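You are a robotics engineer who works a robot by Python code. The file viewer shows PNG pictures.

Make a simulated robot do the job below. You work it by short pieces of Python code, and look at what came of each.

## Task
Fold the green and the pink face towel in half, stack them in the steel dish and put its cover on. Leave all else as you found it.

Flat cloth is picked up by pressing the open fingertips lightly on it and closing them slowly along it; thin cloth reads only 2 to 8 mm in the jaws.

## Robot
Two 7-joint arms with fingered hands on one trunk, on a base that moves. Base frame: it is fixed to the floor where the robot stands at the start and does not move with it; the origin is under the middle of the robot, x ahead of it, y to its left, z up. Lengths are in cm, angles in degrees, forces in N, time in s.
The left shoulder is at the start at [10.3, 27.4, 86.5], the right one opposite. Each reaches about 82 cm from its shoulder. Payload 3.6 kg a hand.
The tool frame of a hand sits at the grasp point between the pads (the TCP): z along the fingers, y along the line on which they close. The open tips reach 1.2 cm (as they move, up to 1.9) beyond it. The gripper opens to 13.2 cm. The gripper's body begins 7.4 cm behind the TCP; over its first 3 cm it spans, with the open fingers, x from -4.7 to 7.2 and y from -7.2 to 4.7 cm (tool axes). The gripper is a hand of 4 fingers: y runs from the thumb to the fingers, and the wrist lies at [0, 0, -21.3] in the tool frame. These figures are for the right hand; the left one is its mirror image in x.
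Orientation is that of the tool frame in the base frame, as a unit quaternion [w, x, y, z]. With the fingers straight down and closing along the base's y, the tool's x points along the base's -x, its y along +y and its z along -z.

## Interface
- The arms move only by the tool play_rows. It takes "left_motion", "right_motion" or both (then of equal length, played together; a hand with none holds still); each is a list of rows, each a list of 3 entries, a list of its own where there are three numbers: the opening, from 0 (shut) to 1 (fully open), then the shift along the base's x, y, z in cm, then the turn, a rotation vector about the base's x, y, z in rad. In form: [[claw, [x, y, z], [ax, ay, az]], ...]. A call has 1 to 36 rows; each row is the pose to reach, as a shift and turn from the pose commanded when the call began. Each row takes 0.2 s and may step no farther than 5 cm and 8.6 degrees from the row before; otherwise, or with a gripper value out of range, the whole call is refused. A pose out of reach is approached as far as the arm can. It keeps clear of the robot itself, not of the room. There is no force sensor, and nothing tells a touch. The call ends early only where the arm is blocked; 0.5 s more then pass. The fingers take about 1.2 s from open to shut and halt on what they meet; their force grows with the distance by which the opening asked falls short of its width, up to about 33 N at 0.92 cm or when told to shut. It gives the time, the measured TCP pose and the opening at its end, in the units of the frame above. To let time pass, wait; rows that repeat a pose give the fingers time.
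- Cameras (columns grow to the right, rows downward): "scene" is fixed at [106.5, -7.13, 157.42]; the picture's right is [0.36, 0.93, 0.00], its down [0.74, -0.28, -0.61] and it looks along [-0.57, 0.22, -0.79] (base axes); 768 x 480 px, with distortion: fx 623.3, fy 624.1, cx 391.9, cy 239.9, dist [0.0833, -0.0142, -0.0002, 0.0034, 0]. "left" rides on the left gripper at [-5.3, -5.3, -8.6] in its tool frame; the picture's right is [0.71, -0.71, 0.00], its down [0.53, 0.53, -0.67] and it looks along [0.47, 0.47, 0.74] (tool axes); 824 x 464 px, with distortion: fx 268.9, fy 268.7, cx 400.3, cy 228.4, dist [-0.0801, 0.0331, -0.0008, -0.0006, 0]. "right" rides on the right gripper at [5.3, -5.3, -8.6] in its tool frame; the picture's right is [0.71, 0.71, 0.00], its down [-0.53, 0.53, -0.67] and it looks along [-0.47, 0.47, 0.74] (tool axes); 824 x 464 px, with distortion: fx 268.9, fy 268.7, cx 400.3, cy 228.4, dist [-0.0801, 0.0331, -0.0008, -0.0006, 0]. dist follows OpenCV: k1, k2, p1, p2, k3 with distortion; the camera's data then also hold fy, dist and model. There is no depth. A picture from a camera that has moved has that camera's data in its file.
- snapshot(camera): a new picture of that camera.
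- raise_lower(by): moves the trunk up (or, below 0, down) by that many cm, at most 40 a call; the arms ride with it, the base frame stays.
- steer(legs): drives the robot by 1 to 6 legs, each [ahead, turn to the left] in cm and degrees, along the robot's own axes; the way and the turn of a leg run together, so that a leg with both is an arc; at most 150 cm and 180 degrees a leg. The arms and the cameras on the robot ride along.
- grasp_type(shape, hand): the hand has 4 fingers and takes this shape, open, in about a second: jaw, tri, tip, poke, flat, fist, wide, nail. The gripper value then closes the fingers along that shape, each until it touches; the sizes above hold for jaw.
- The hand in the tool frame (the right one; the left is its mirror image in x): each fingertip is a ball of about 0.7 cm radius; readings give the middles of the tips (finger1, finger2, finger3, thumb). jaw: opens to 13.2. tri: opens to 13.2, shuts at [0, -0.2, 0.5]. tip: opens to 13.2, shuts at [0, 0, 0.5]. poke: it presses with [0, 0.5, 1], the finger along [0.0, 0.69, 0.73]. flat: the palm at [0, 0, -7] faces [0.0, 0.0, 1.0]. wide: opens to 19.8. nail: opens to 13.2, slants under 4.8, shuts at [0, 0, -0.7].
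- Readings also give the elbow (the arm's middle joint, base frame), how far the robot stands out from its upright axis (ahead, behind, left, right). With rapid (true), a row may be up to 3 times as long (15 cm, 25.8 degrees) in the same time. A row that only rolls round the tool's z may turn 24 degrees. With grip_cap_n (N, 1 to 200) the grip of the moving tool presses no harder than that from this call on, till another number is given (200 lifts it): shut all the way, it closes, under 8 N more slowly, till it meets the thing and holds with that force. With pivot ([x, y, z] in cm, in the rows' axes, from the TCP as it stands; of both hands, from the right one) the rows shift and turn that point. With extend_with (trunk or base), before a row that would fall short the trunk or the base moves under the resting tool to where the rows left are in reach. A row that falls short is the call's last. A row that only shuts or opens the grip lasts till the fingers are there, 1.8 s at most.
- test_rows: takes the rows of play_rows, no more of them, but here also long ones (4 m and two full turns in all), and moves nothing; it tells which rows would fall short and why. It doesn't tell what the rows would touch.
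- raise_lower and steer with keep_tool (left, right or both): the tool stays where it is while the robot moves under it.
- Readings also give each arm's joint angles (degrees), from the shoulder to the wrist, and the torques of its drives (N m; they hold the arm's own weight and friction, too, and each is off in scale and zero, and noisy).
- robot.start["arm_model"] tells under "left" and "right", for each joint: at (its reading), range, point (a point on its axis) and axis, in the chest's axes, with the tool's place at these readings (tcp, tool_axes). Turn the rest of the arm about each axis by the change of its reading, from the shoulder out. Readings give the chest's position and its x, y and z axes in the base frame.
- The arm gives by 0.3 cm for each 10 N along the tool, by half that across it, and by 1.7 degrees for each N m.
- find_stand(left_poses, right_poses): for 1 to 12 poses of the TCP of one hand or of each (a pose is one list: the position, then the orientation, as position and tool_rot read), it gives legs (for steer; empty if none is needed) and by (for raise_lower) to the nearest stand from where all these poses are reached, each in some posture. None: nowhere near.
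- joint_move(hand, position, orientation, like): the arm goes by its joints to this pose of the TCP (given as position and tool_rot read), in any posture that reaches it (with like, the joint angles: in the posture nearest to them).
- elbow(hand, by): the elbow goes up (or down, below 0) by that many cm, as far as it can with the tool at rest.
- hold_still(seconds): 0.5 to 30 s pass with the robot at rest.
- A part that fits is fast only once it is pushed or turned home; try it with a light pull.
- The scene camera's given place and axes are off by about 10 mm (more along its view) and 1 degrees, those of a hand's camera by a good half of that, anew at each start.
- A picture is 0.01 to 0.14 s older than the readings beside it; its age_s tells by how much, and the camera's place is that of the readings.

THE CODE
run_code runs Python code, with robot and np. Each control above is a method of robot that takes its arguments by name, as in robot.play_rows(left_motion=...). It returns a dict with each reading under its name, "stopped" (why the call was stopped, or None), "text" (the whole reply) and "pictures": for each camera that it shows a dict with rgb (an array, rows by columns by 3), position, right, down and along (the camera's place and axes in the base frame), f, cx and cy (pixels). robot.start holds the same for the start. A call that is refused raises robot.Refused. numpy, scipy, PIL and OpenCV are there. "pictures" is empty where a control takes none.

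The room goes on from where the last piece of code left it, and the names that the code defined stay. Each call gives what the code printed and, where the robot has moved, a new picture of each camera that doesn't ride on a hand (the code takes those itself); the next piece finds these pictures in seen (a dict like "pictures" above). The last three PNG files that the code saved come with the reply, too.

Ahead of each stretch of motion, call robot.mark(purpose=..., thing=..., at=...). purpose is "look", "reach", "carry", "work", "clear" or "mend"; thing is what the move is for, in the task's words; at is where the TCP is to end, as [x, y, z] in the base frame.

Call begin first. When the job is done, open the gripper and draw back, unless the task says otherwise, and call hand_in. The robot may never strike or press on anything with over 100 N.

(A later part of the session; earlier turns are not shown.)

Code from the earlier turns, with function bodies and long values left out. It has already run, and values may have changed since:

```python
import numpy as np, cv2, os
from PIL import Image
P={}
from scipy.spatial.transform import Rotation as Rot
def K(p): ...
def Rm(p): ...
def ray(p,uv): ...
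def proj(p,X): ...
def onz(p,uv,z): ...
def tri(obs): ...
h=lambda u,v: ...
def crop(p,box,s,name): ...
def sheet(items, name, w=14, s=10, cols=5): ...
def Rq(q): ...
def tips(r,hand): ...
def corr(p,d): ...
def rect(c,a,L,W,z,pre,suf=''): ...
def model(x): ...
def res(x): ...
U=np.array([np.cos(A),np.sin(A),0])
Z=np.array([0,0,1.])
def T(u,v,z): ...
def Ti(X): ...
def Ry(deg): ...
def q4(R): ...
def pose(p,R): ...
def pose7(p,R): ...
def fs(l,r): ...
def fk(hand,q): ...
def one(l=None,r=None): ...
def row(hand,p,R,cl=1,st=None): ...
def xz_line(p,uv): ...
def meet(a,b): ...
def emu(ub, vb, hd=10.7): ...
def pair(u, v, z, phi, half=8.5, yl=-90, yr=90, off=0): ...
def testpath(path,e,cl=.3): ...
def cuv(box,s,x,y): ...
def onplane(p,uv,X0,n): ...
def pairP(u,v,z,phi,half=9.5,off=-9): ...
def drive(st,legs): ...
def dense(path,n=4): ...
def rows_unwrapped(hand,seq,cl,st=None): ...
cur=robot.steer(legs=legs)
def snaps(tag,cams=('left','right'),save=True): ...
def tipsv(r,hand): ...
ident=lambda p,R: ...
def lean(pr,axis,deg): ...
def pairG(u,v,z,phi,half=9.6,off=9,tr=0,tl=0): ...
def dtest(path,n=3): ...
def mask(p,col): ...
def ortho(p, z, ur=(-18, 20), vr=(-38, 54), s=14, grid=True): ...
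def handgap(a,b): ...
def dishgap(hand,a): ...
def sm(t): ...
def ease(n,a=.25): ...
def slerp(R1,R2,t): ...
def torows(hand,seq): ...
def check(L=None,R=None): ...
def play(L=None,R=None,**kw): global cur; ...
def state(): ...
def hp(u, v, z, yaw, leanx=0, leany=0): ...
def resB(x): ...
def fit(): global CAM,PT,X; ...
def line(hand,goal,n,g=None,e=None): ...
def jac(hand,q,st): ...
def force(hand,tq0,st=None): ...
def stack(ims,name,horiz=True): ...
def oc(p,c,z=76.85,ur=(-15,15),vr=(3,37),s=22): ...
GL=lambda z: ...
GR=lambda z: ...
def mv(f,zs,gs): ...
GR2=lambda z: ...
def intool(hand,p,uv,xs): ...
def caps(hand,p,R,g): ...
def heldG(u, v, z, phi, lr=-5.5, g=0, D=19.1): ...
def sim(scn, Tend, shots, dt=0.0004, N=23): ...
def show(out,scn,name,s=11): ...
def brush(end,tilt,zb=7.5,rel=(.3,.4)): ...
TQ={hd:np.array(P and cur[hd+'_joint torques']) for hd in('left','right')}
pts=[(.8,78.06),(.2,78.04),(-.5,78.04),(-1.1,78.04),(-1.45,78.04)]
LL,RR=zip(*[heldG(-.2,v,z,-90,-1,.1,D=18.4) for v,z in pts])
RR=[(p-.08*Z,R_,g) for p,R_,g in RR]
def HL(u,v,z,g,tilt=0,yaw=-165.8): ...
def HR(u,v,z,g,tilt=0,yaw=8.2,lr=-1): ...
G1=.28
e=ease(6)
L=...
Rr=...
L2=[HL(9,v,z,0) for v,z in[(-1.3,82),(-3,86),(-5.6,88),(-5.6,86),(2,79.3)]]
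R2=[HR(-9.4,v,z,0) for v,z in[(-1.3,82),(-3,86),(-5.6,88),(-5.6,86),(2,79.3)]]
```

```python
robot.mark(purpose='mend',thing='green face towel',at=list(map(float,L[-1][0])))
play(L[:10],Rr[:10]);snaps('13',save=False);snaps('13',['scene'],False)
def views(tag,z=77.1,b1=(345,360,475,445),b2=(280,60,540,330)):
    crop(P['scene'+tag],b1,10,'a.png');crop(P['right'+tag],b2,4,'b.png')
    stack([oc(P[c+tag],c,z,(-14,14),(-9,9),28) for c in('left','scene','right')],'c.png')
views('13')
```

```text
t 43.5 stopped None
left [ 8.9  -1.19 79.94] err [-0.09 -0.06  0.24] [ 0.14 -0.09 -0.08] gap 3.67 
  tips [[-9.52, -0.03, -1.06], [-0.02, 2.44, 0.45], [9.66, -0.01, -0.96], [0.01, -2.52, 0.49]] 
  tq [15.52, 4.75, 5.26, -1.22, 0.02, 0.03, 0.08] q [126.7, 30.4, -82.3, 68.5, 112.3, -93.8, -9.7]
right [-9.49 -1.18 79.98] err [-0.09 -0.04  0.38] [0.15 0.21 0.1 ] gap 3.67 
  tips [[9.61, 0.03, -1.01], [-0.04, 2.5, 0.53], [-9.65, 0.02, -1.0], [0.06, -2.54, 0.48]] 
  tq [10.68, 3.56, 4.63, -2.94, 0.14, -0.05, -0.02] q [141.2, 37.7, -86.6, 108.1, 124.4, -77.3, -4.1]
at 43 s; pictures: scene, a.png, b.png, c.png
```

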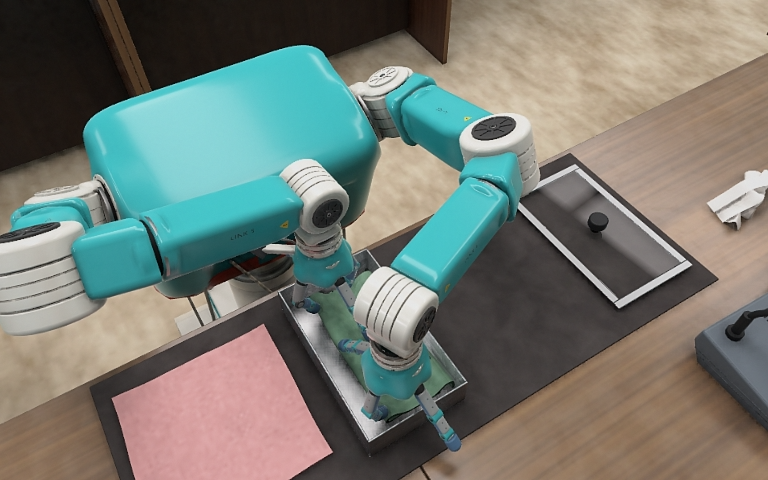

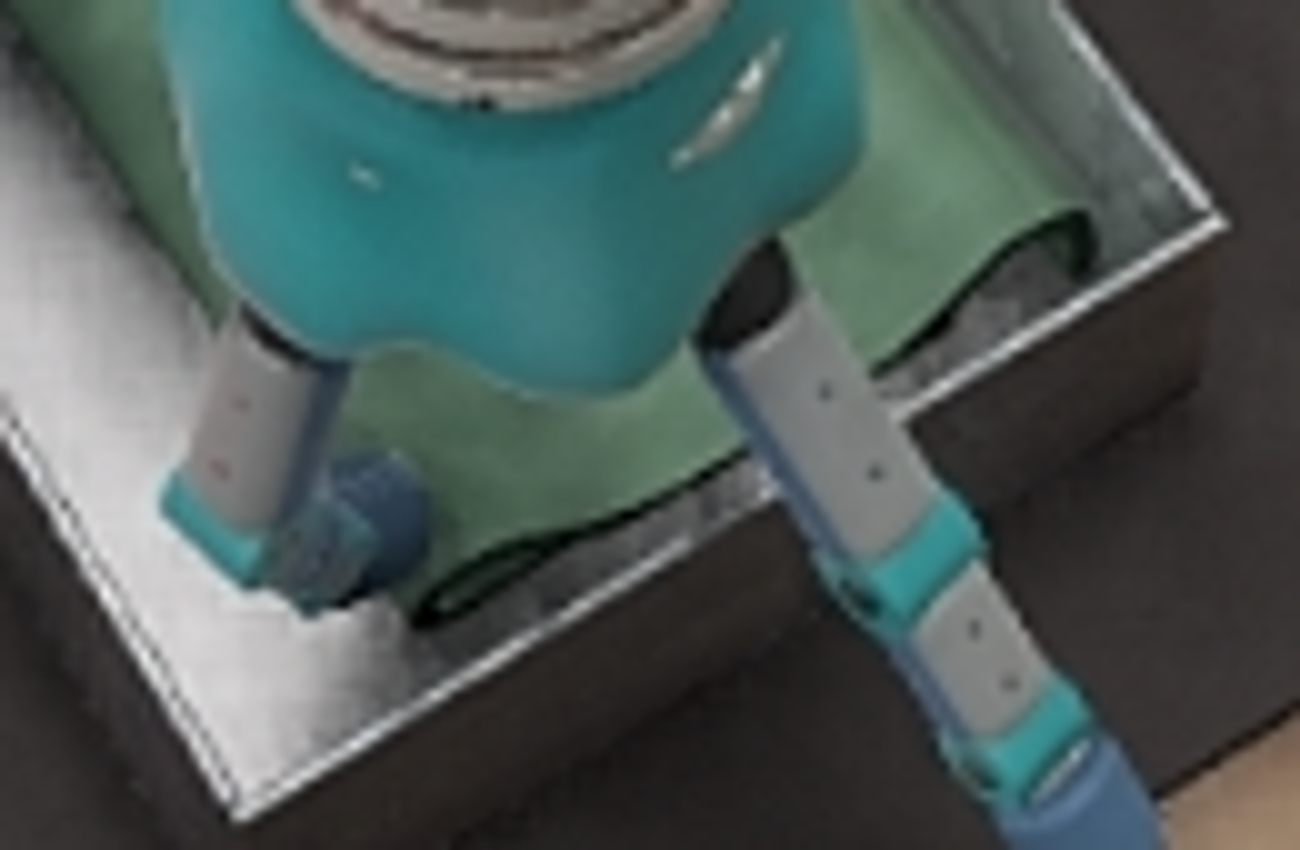

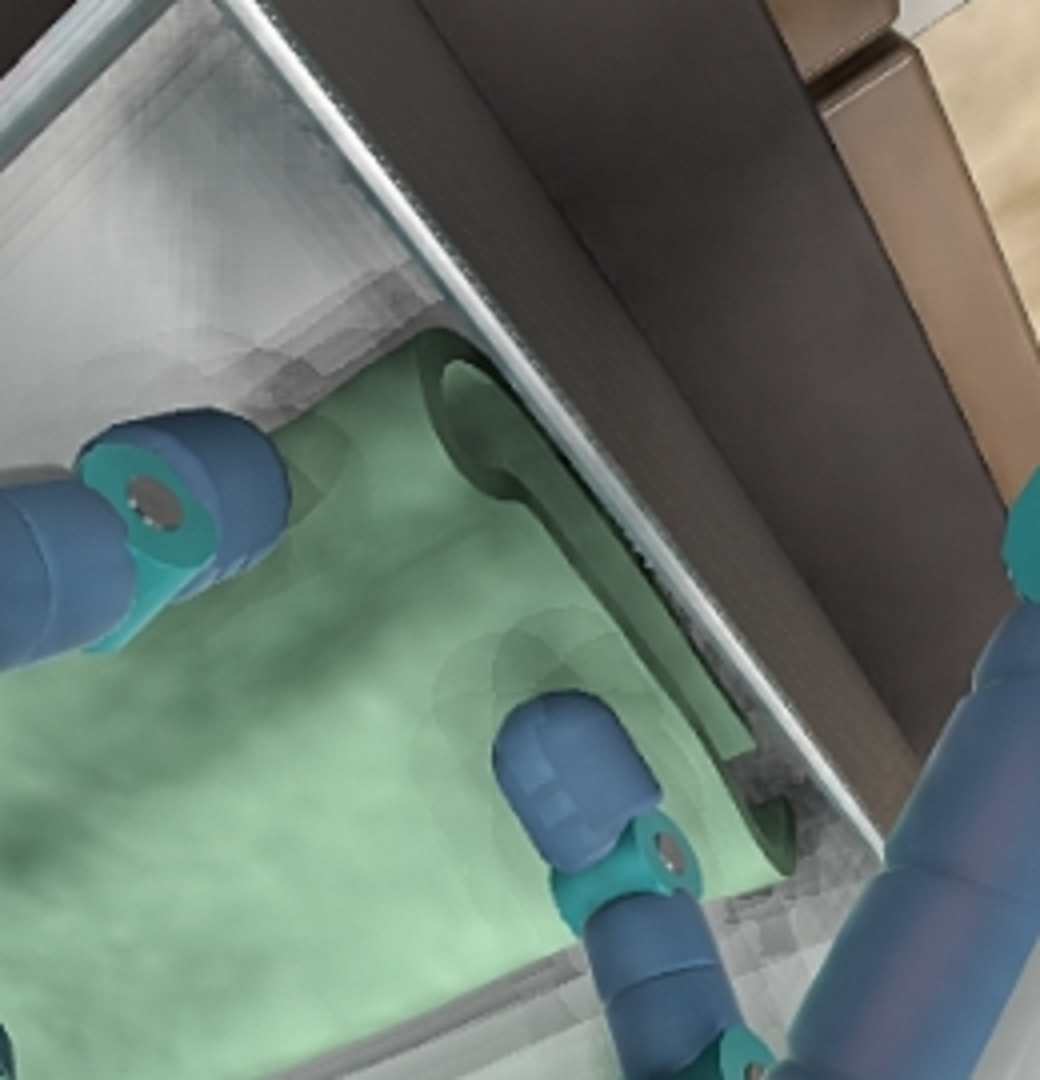

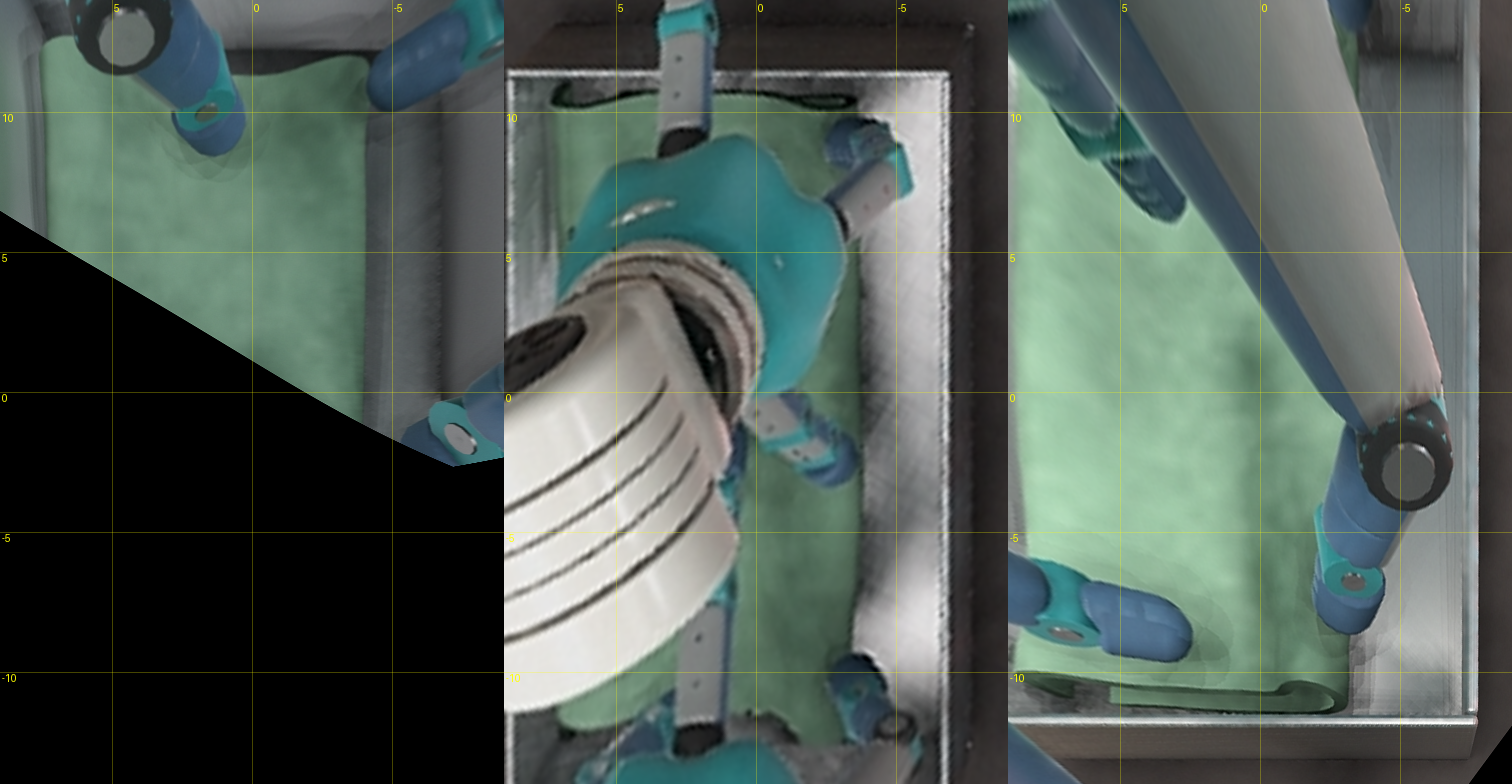

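```python
TQ={hd:np.array(cur[hd+'_joint torques']) for hd in('left','right')}
L=[HL(8.9,v,z,G1) for v,z in[(-1.5,79.2),(-1.6,78.5),(-1.6,78.1),(-1.6,77.95)]];Rr=[HR(-9.0,v,z,G1) for v,z in[(-1.4,79.1),(-1.45,78.4),(-1.45,78.0),(-1.45,77.83)]]
print([round(dishgap('left',a),2) for a in L],[round(dishgap('right',a),2) for a in Rr])
play(L,Rr);snaps('14',save=False);snaps('14',['scene'],False)
for hd in TQ: print(force(hd,TQ[hd])[:2])
views('14');crop(P['left14'],(250,120,600,380),3,'c.png')
```

```text
[np.float64(0.92), np.float64(0.56), np.float64(0.45), np.float64(0.43)] [np.float64(0.89), np.float64(0.57), np.float64(0.48), np.float64(0.48)]
t 44.8 stopped None
left [ 8.68 -1.57 78.34] err [-0.22 -0.01  0.39] [ 0.14 -0.09  0.06] gap 3.72 
  tips [[-9.52, -0.03, -1.06], [-0.02, 2.44, 0.45], [9.66, -0.01, -0.96], [0.01, -2.52, 0.49]] 
  tq [13.38, 2.93, 4.15, -1.41, 0.08, 0.18, 0.03] q [125.3, 29.6, -82.6, 69.4, 111.2, -92.4, -8.5]
right [-9.12 -1.44 78.2 ] err [-0.12 -0.01  0.37] [0.39 0.14 0.1 ] gap 3.7 
  tips [[9.61, 0.03, -1.01], [0.04, 2.39, 0.41], [-9.65, 0.02, -1.0], [0.06, -2.54, 0.48]] 
  tq [8.62, 3.64, 3.17, -1.54, 0.05, -0.07, 0.03] q [139.4, 37.6, -87.6, 109.3, 122.1, -75.6, -3.6]
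(array([-1.78,  1.99,  5.44]), 4.9042542296982585)
(array([-0.74,  2.39,  4.71]), 5.47027072228714)
at 45 s; pictures: scene, a.png, b.png, c.png
```

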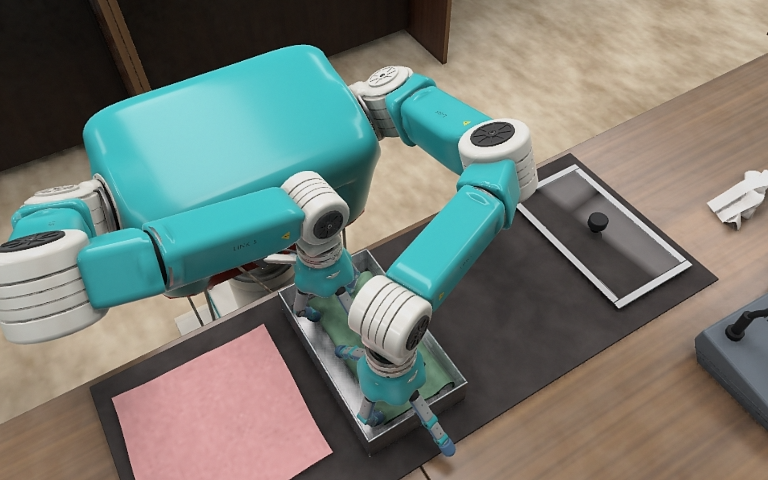

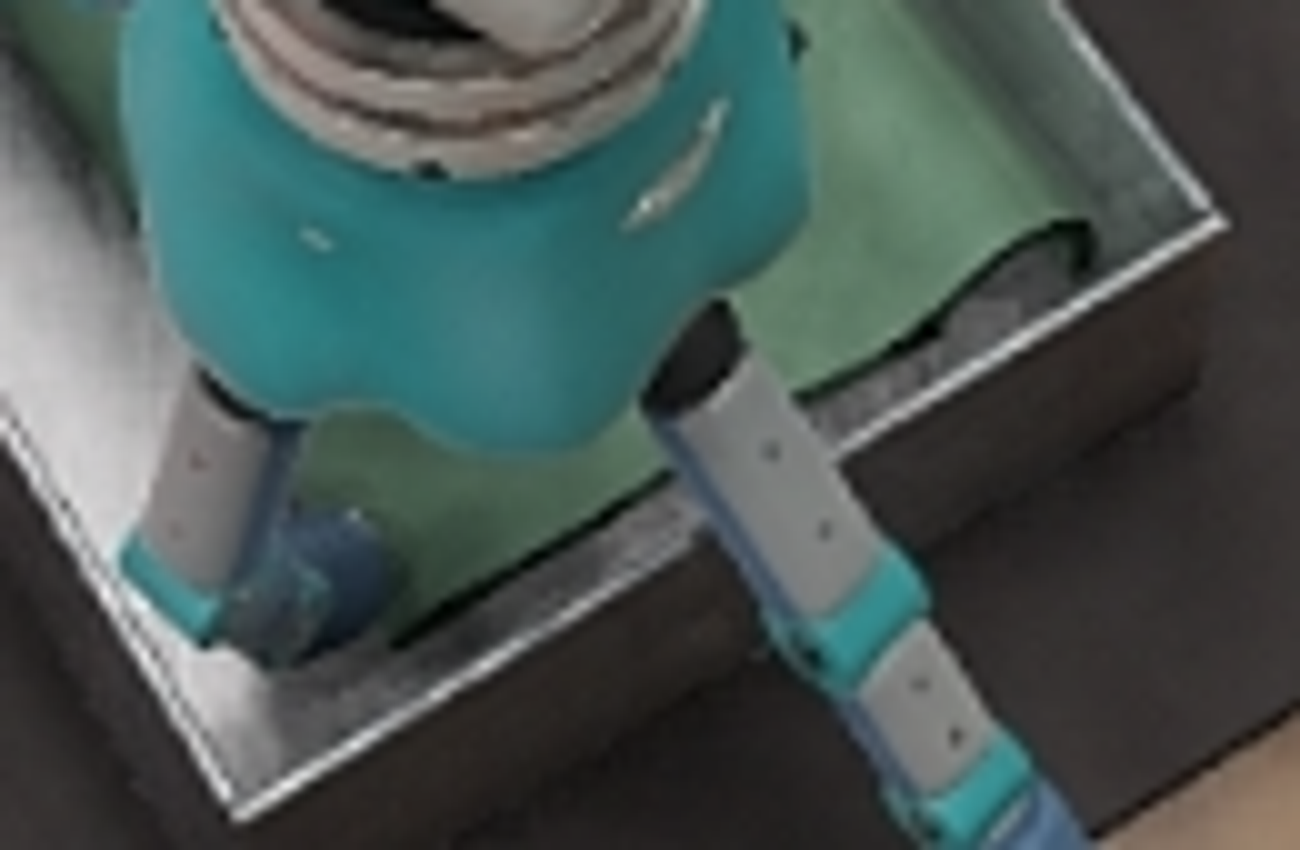

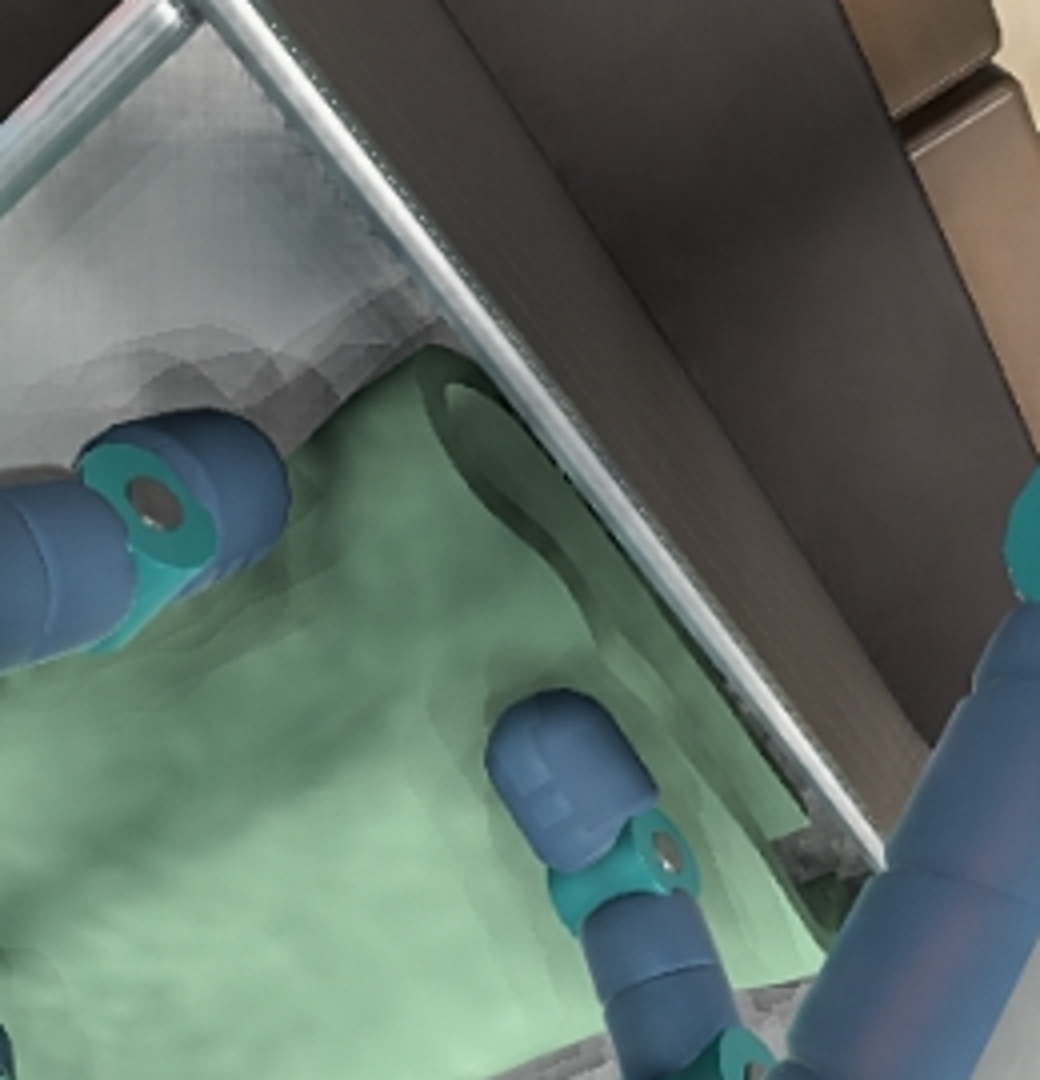

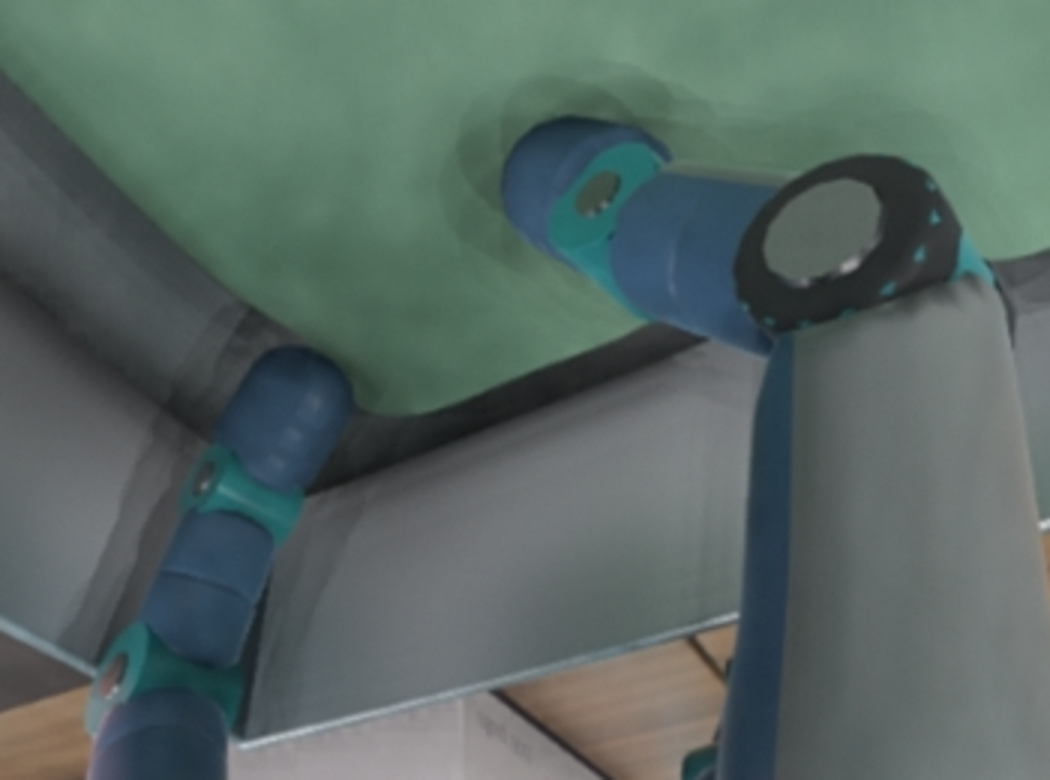

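```python
gs=np.linspace(G1,0,9)[1:]
play([HL(8.9,-1.6,77.9,g) for g in gs],[HR(-9.0,-1.45,77.8,g) for g in gs]);snaps('15',save=False);snaps('15',['scene'],False)
for hd in TQ: print(force(hd,TQ[hd])[:2])
views('15');crop(P['left15'],(200,60,620,380),3,'c.png')
```

```text
t 47.2 stopped None
left [ 8.85 -1.69 78.17] err [-0.03 -0.1   0.27] [ 0.11  0.02 -0.08] gap 1.97 
  tips [[-7.7, 0.0, 0.28], [-0.02, 0.73, 0.15], [7.78, 0.03, 0.35], [0.01, -1.19, 0.22]] 
  tq [14.22, 3.89, 4.14, -1.92, -0.28, 0.22, 0.05] q [125.2, 29.6, -82.6, 69.5, 111.2, -92.2, -8.6]
right [-9.05 -1.6  78.16] err [-0.03 -0.15  0.36] [0.17 0.1  0.1 ] gap 1.73 
  tips [[7.63, -0.02, 0.37], [-0.02, 0.79, 0.07], [-7.69, -0.03, 0.35], [0.03, -1.13, 0.33]] 
  tq [9.84, 3.45, 3.77, -1.63, 0.32, 0.05, -0.01] q [139.4, 37.6, -87.7, 109.4, 122.0, -75.6, -3.6]
(array([-3.03,  1.03,  3.68]), 3.0116462146722207)
(array([0.81, 2.13, 2.29]), 3.2443099687892736)
at 47 s; pictures: scene, a.png, b.png, c.png
```

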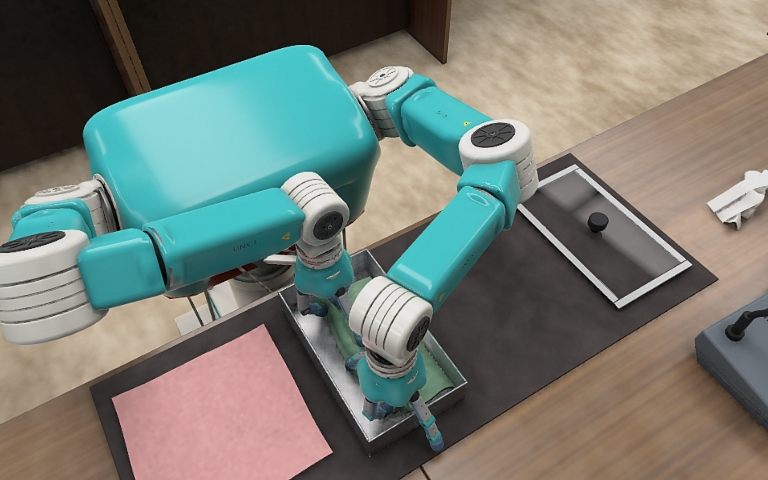

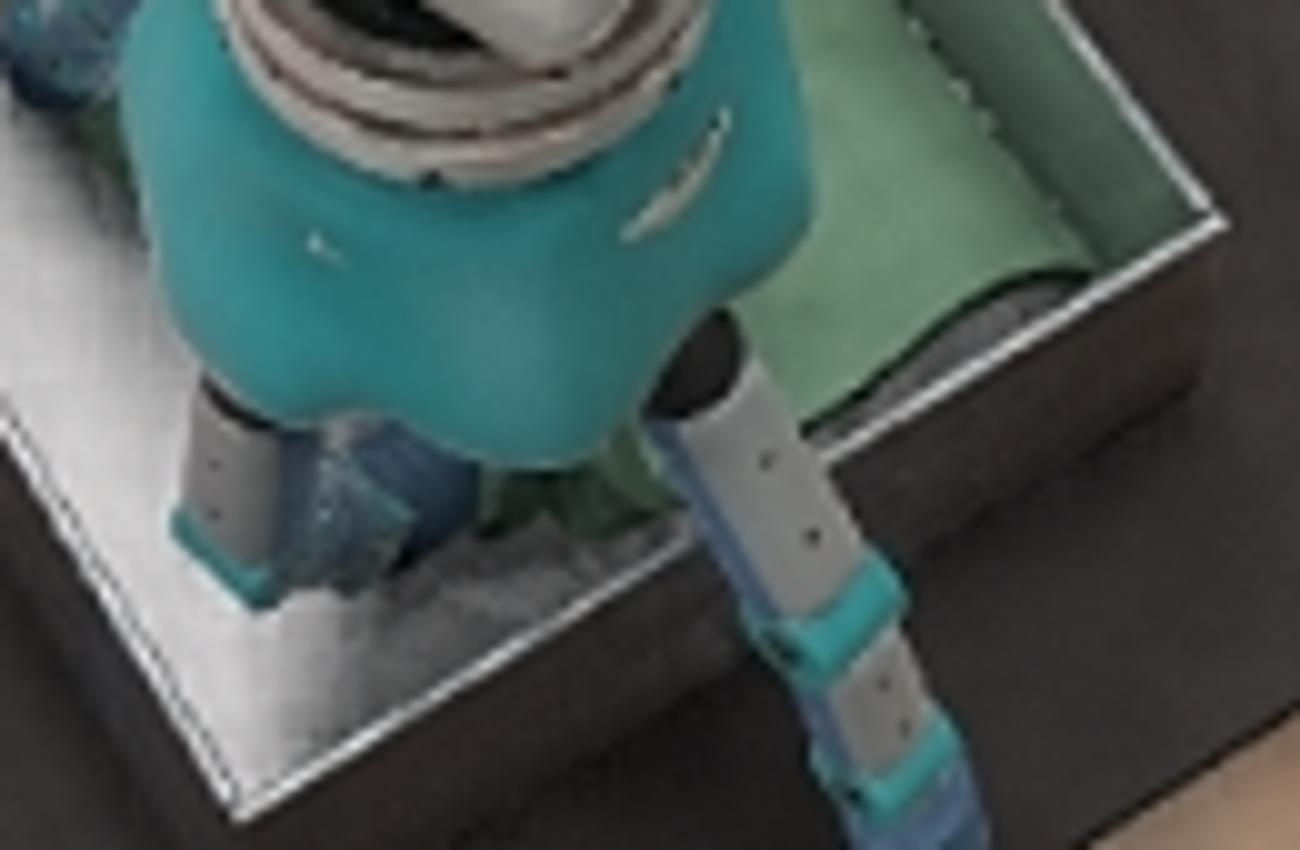

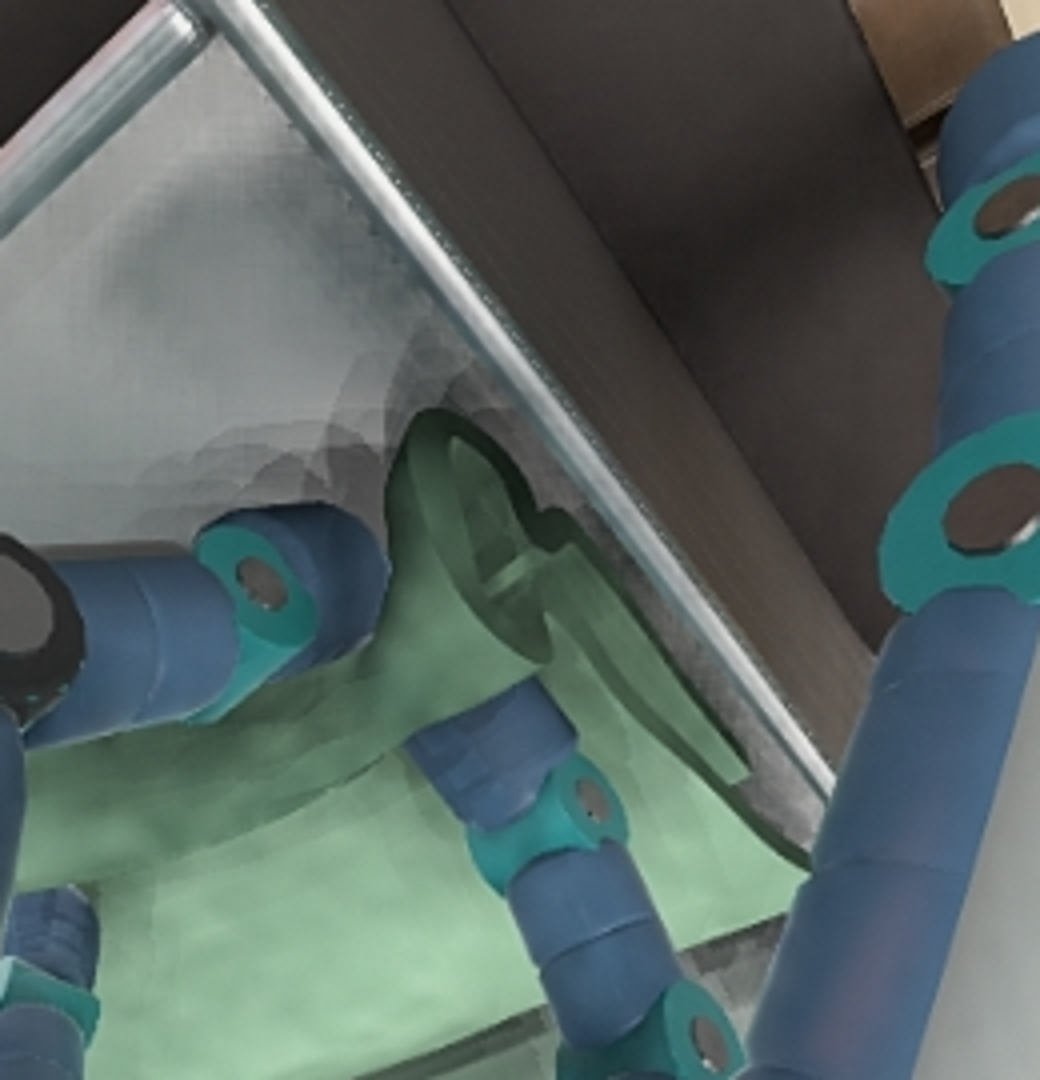

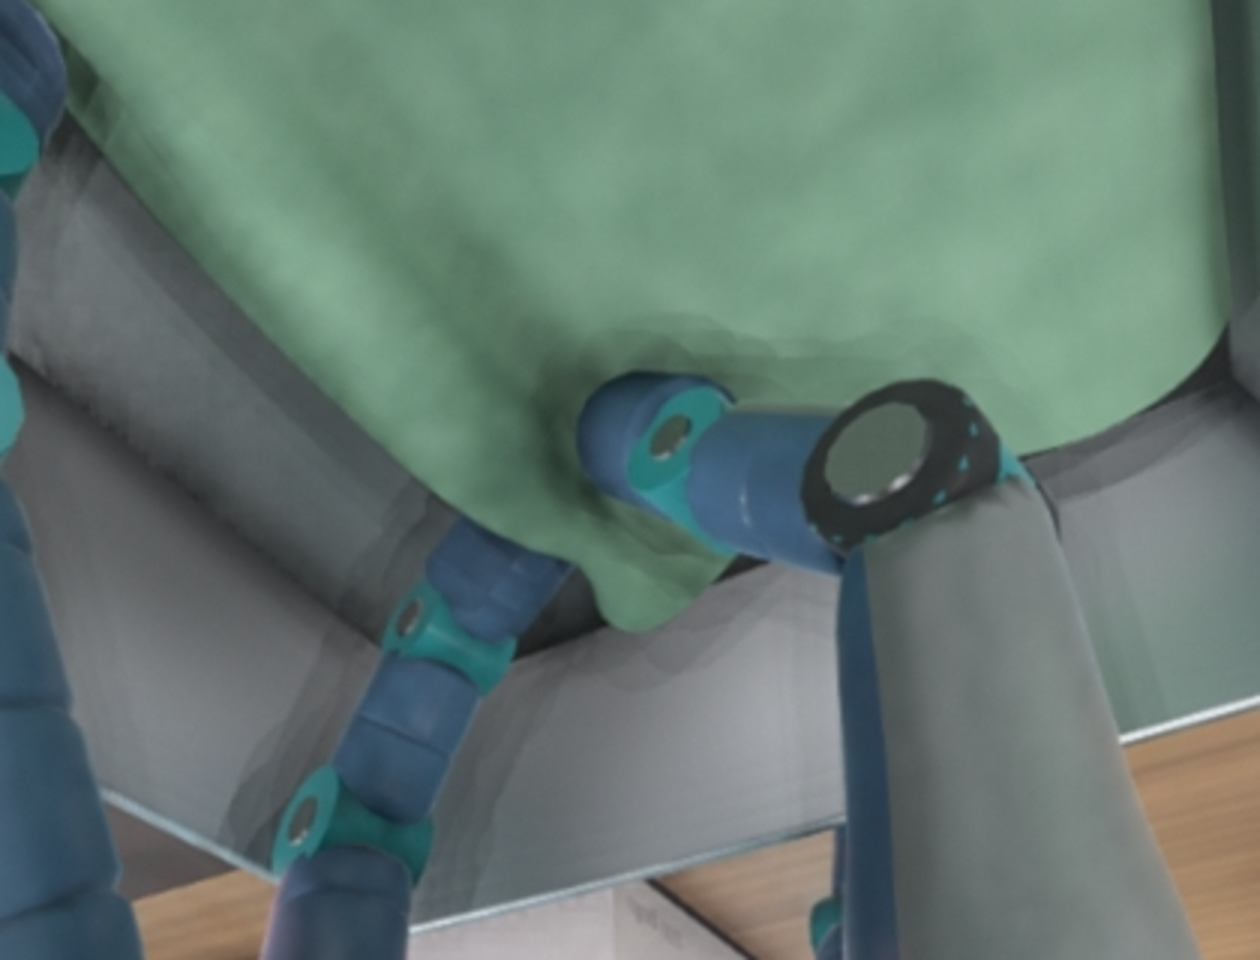

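```python
pts=[(-1.5,78.5),(-1.2,79.7),(-.9,81.2),(-.9,82.8),(-1.3,84.4),(-2.0,85.8),(-2.9,86.9),(-3.8,87.5),(-4.6,87.7),(-5.1,87.7),(-5.3,87.7)]
L=[HL(8.9,v,z,0) for v,z in pts];Rr=[HR(-9.0,v,z-.12,0) for v,z in pts]
robot.mark(purpose='mend',thing='green face towel',at=list(map(float,HL(8.9,2,79.3,0)[0])))
play(L,Rr);snaps('16',save=False);snaps('16',['scene'],False)
crop(P['scene16'],(250,220,480,470),5,'a.png');crop(P['right16'],(230,30,560,330),4,'b.png');crop(P['left16'],(150,0,560,330),3,'c.png')
```

```text
t 49.9 stopped None
left [ 8.79 -5.43 87.77] err [-0.09 -0.14  0.07] [ 0.14 -0.09 -0.08] gap 1.7 
  tips [[-7.61, -0.01, 0.49], [-0.01, 0.78, 0.21], [7.48, -0.04, 0.42], [0.06, -1.14, 0.2]] 
  tq [14.51, 5.35, 3.36, -1.72, -0.11, -0.02, 0.05] q [135.1, 19.0, -79.7, 45.3, 114.6, -104.1, -16.9]
right [-9.02 -5.24 87.84] err [-0.03  0.06  0.26] [0.15 0.21 0.1 ] gap 1.49 
  tips [[7.63, -0.02, 0.37], [-0.01, 0.84, 0.21], [-7.63, -0.07, 0.43], [0.09, -0.94, 0.37]] 
  tq [9.46, 3.45, 4.27, -3.18, 0.16, -0.01, 0.01] q [145.0, 46.3, -82.1, 104.7, 131.0, -88.0, -10.5]
at 50 s; pictures: scene, a.png, b.png, c.png
```

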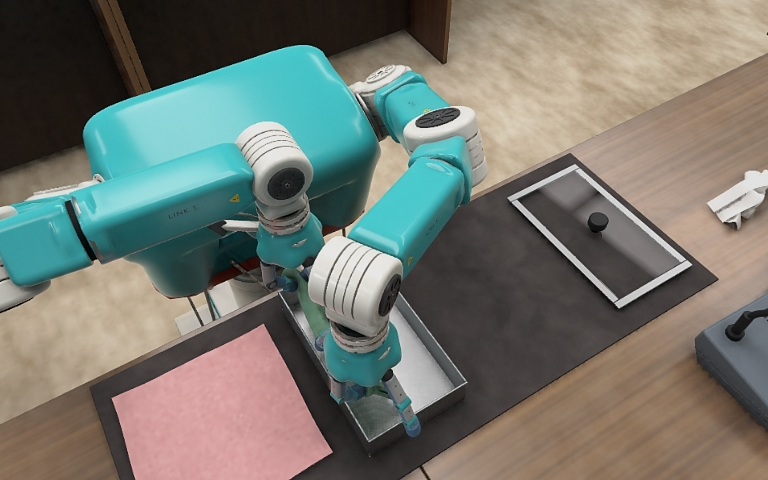

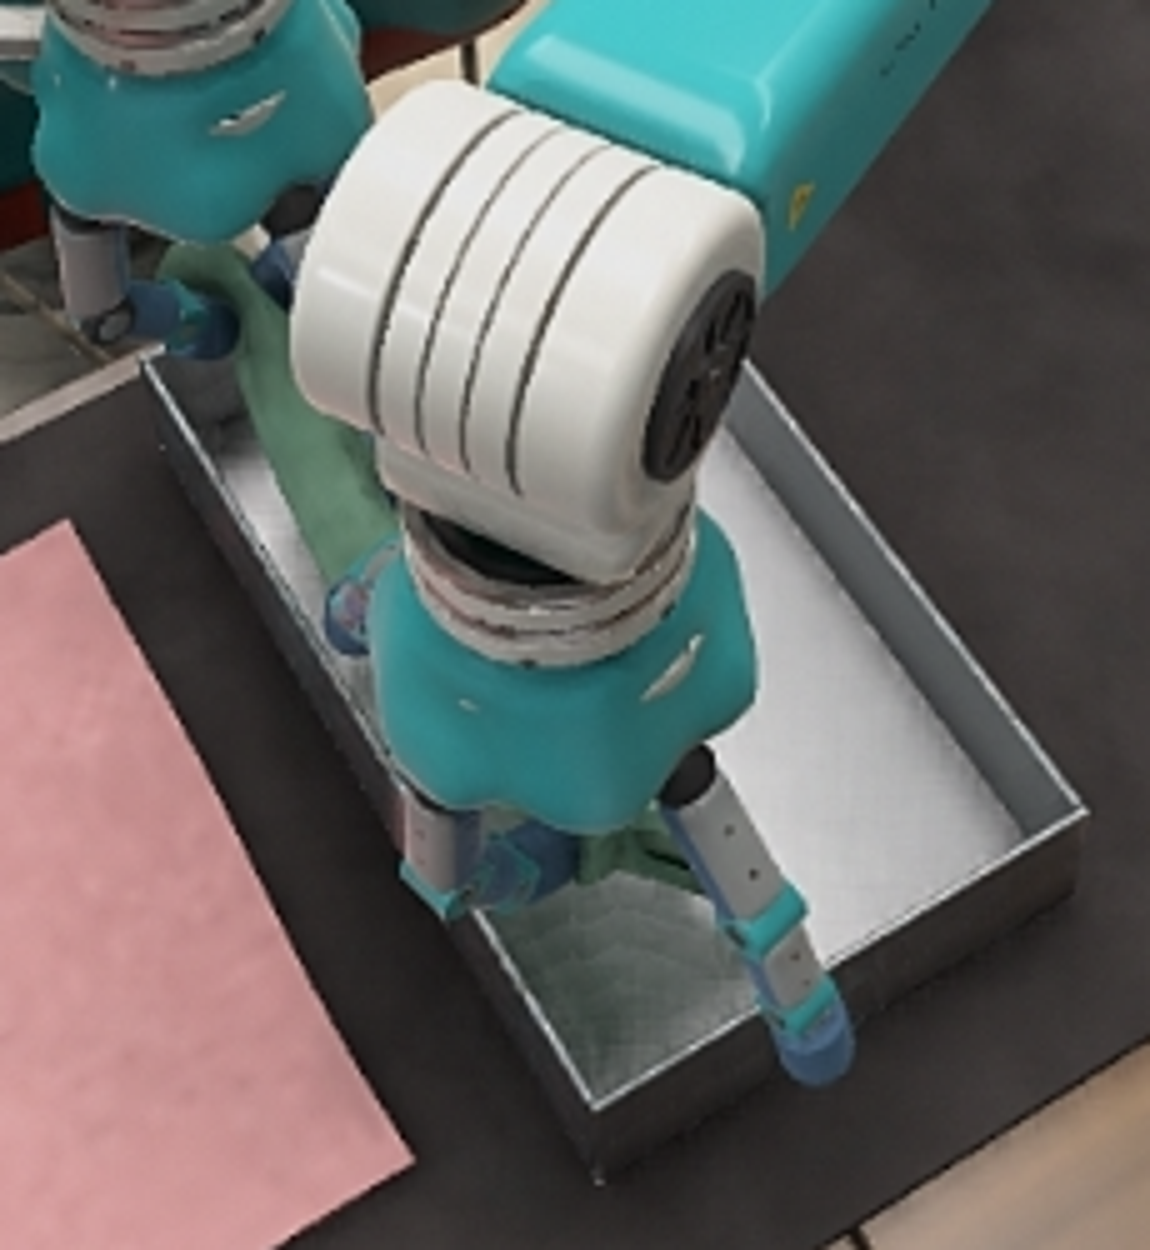

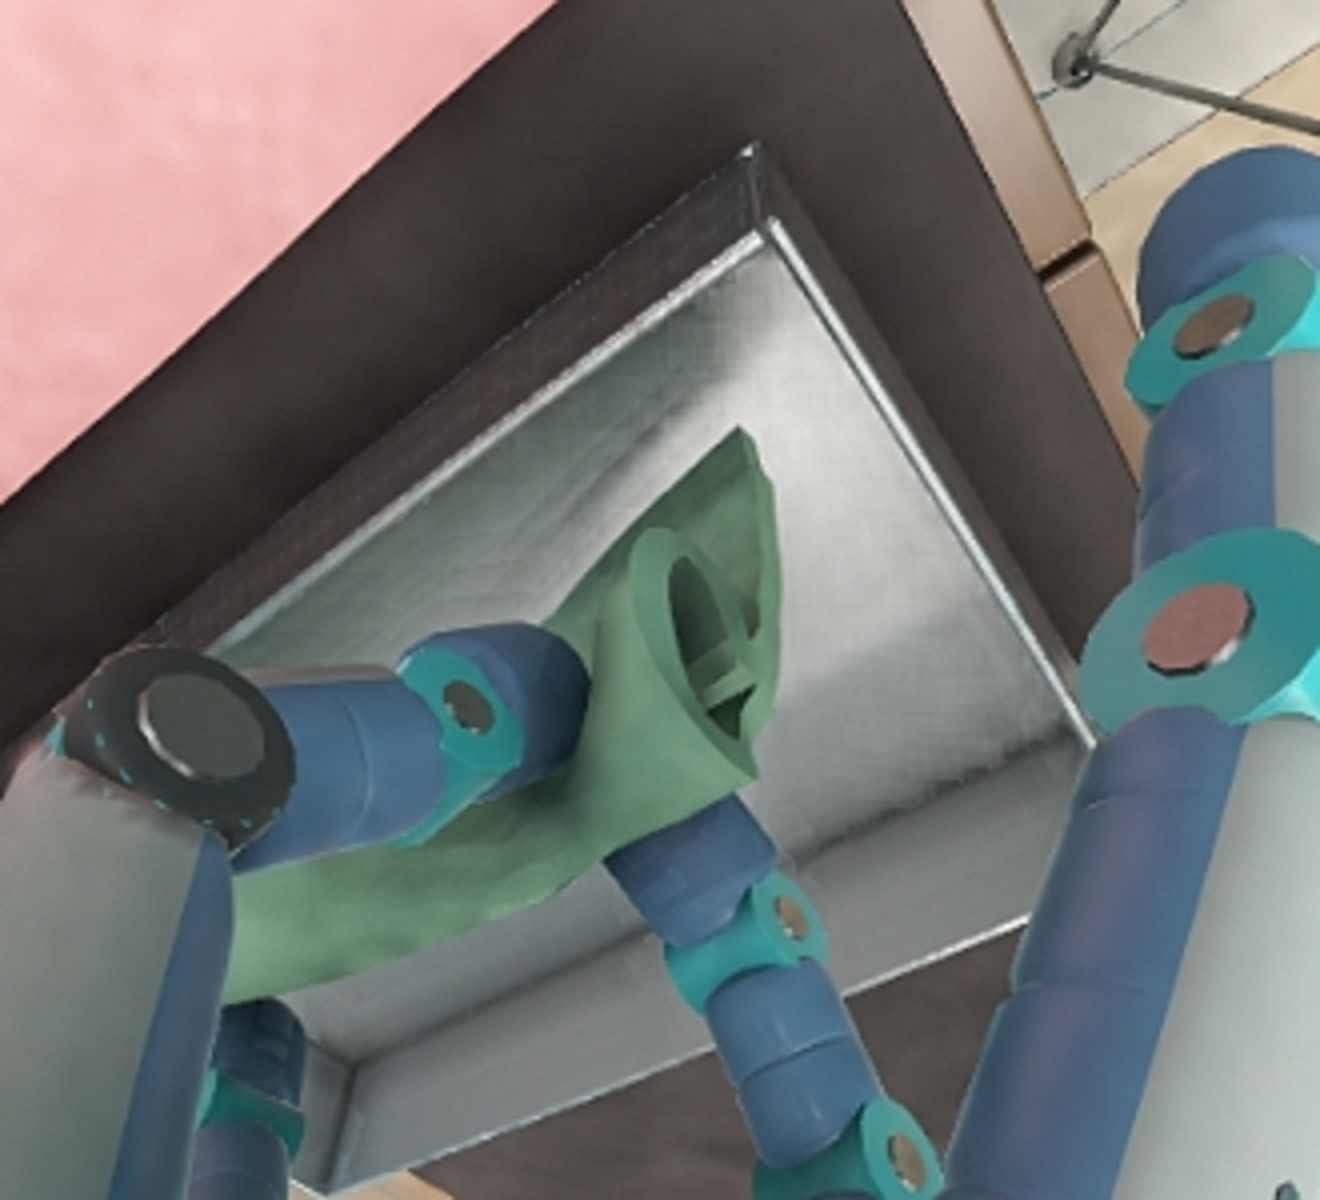

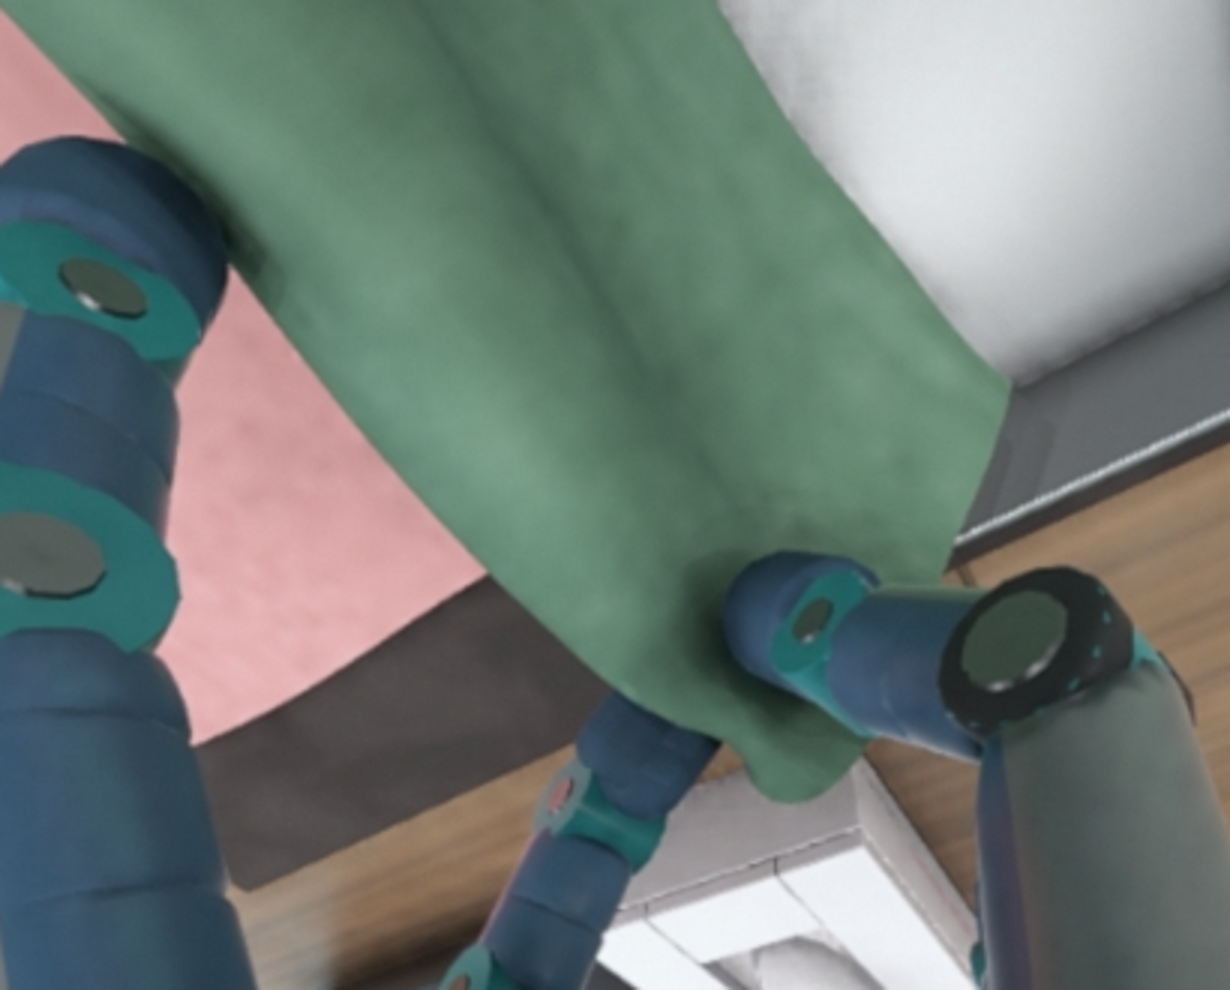

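```python
Sc=corr(P['scene16'],CAM['scene']);Lc=corr(P['left16'],CAM['left']);Rc=corr(P['right16'],CAM['right'])
for z in(77,78,79,80,81): print(z,'L',Ti(onz(Lc,cuv((150,0),3,1010,382),z)),'Lmid',Ti(onz(Lc,cuv((150,0),3,725,5),z)),'S',Ti(onz(Sc,cuv((250,220),5,712,893),z)),'R',Ti(onz(Rc,cuv((230,30),4,740,427),z)))
crop(P['scene16'],(340,365,430,425),14,'a.png');crop(P['right16'],(350,120,450,240),10,'b.png');Image.fromarray(P['right16']['rgb']).resize((1648,928),Image.BICUBIC).save('c.png')
```

```text
77 L [12.22  0.43 77.  ] Lmid [ 2.82 -1.66 77.  ] S [ 8.02 -1.11 77.  ] R [-9.98 -3.72 77.  ]
78 L [11.71  0.33 78.  ] Lmid [ 2.81 -1.64 78.  ] S [ 8.41 -1.34 78.  ] R [-10.2   -4.09  78.  ]
79 L [11.2   0.24 79.  ] Lmid [ 2.81 -1.62 79.  ] S [ 8.79 -1.58 79.  ] R [-10.42  -4.47  79.  ]
80 L [10.69  0.15 80.  ] Lmid [ 2.8  -1.61 80.  ] S [ 9.17 -1.82 80.  ] R [-10.64  -4.84  80.  ]
81 L [10.18  0.05 81.  ] Lmid [ 2.79 -1.59 81.  ] S [ 9.55 -2.05 81.  ] R [-10.86  -5.22  81.  ]
at 50 s; pictures: a.png, b.png, c.png
```

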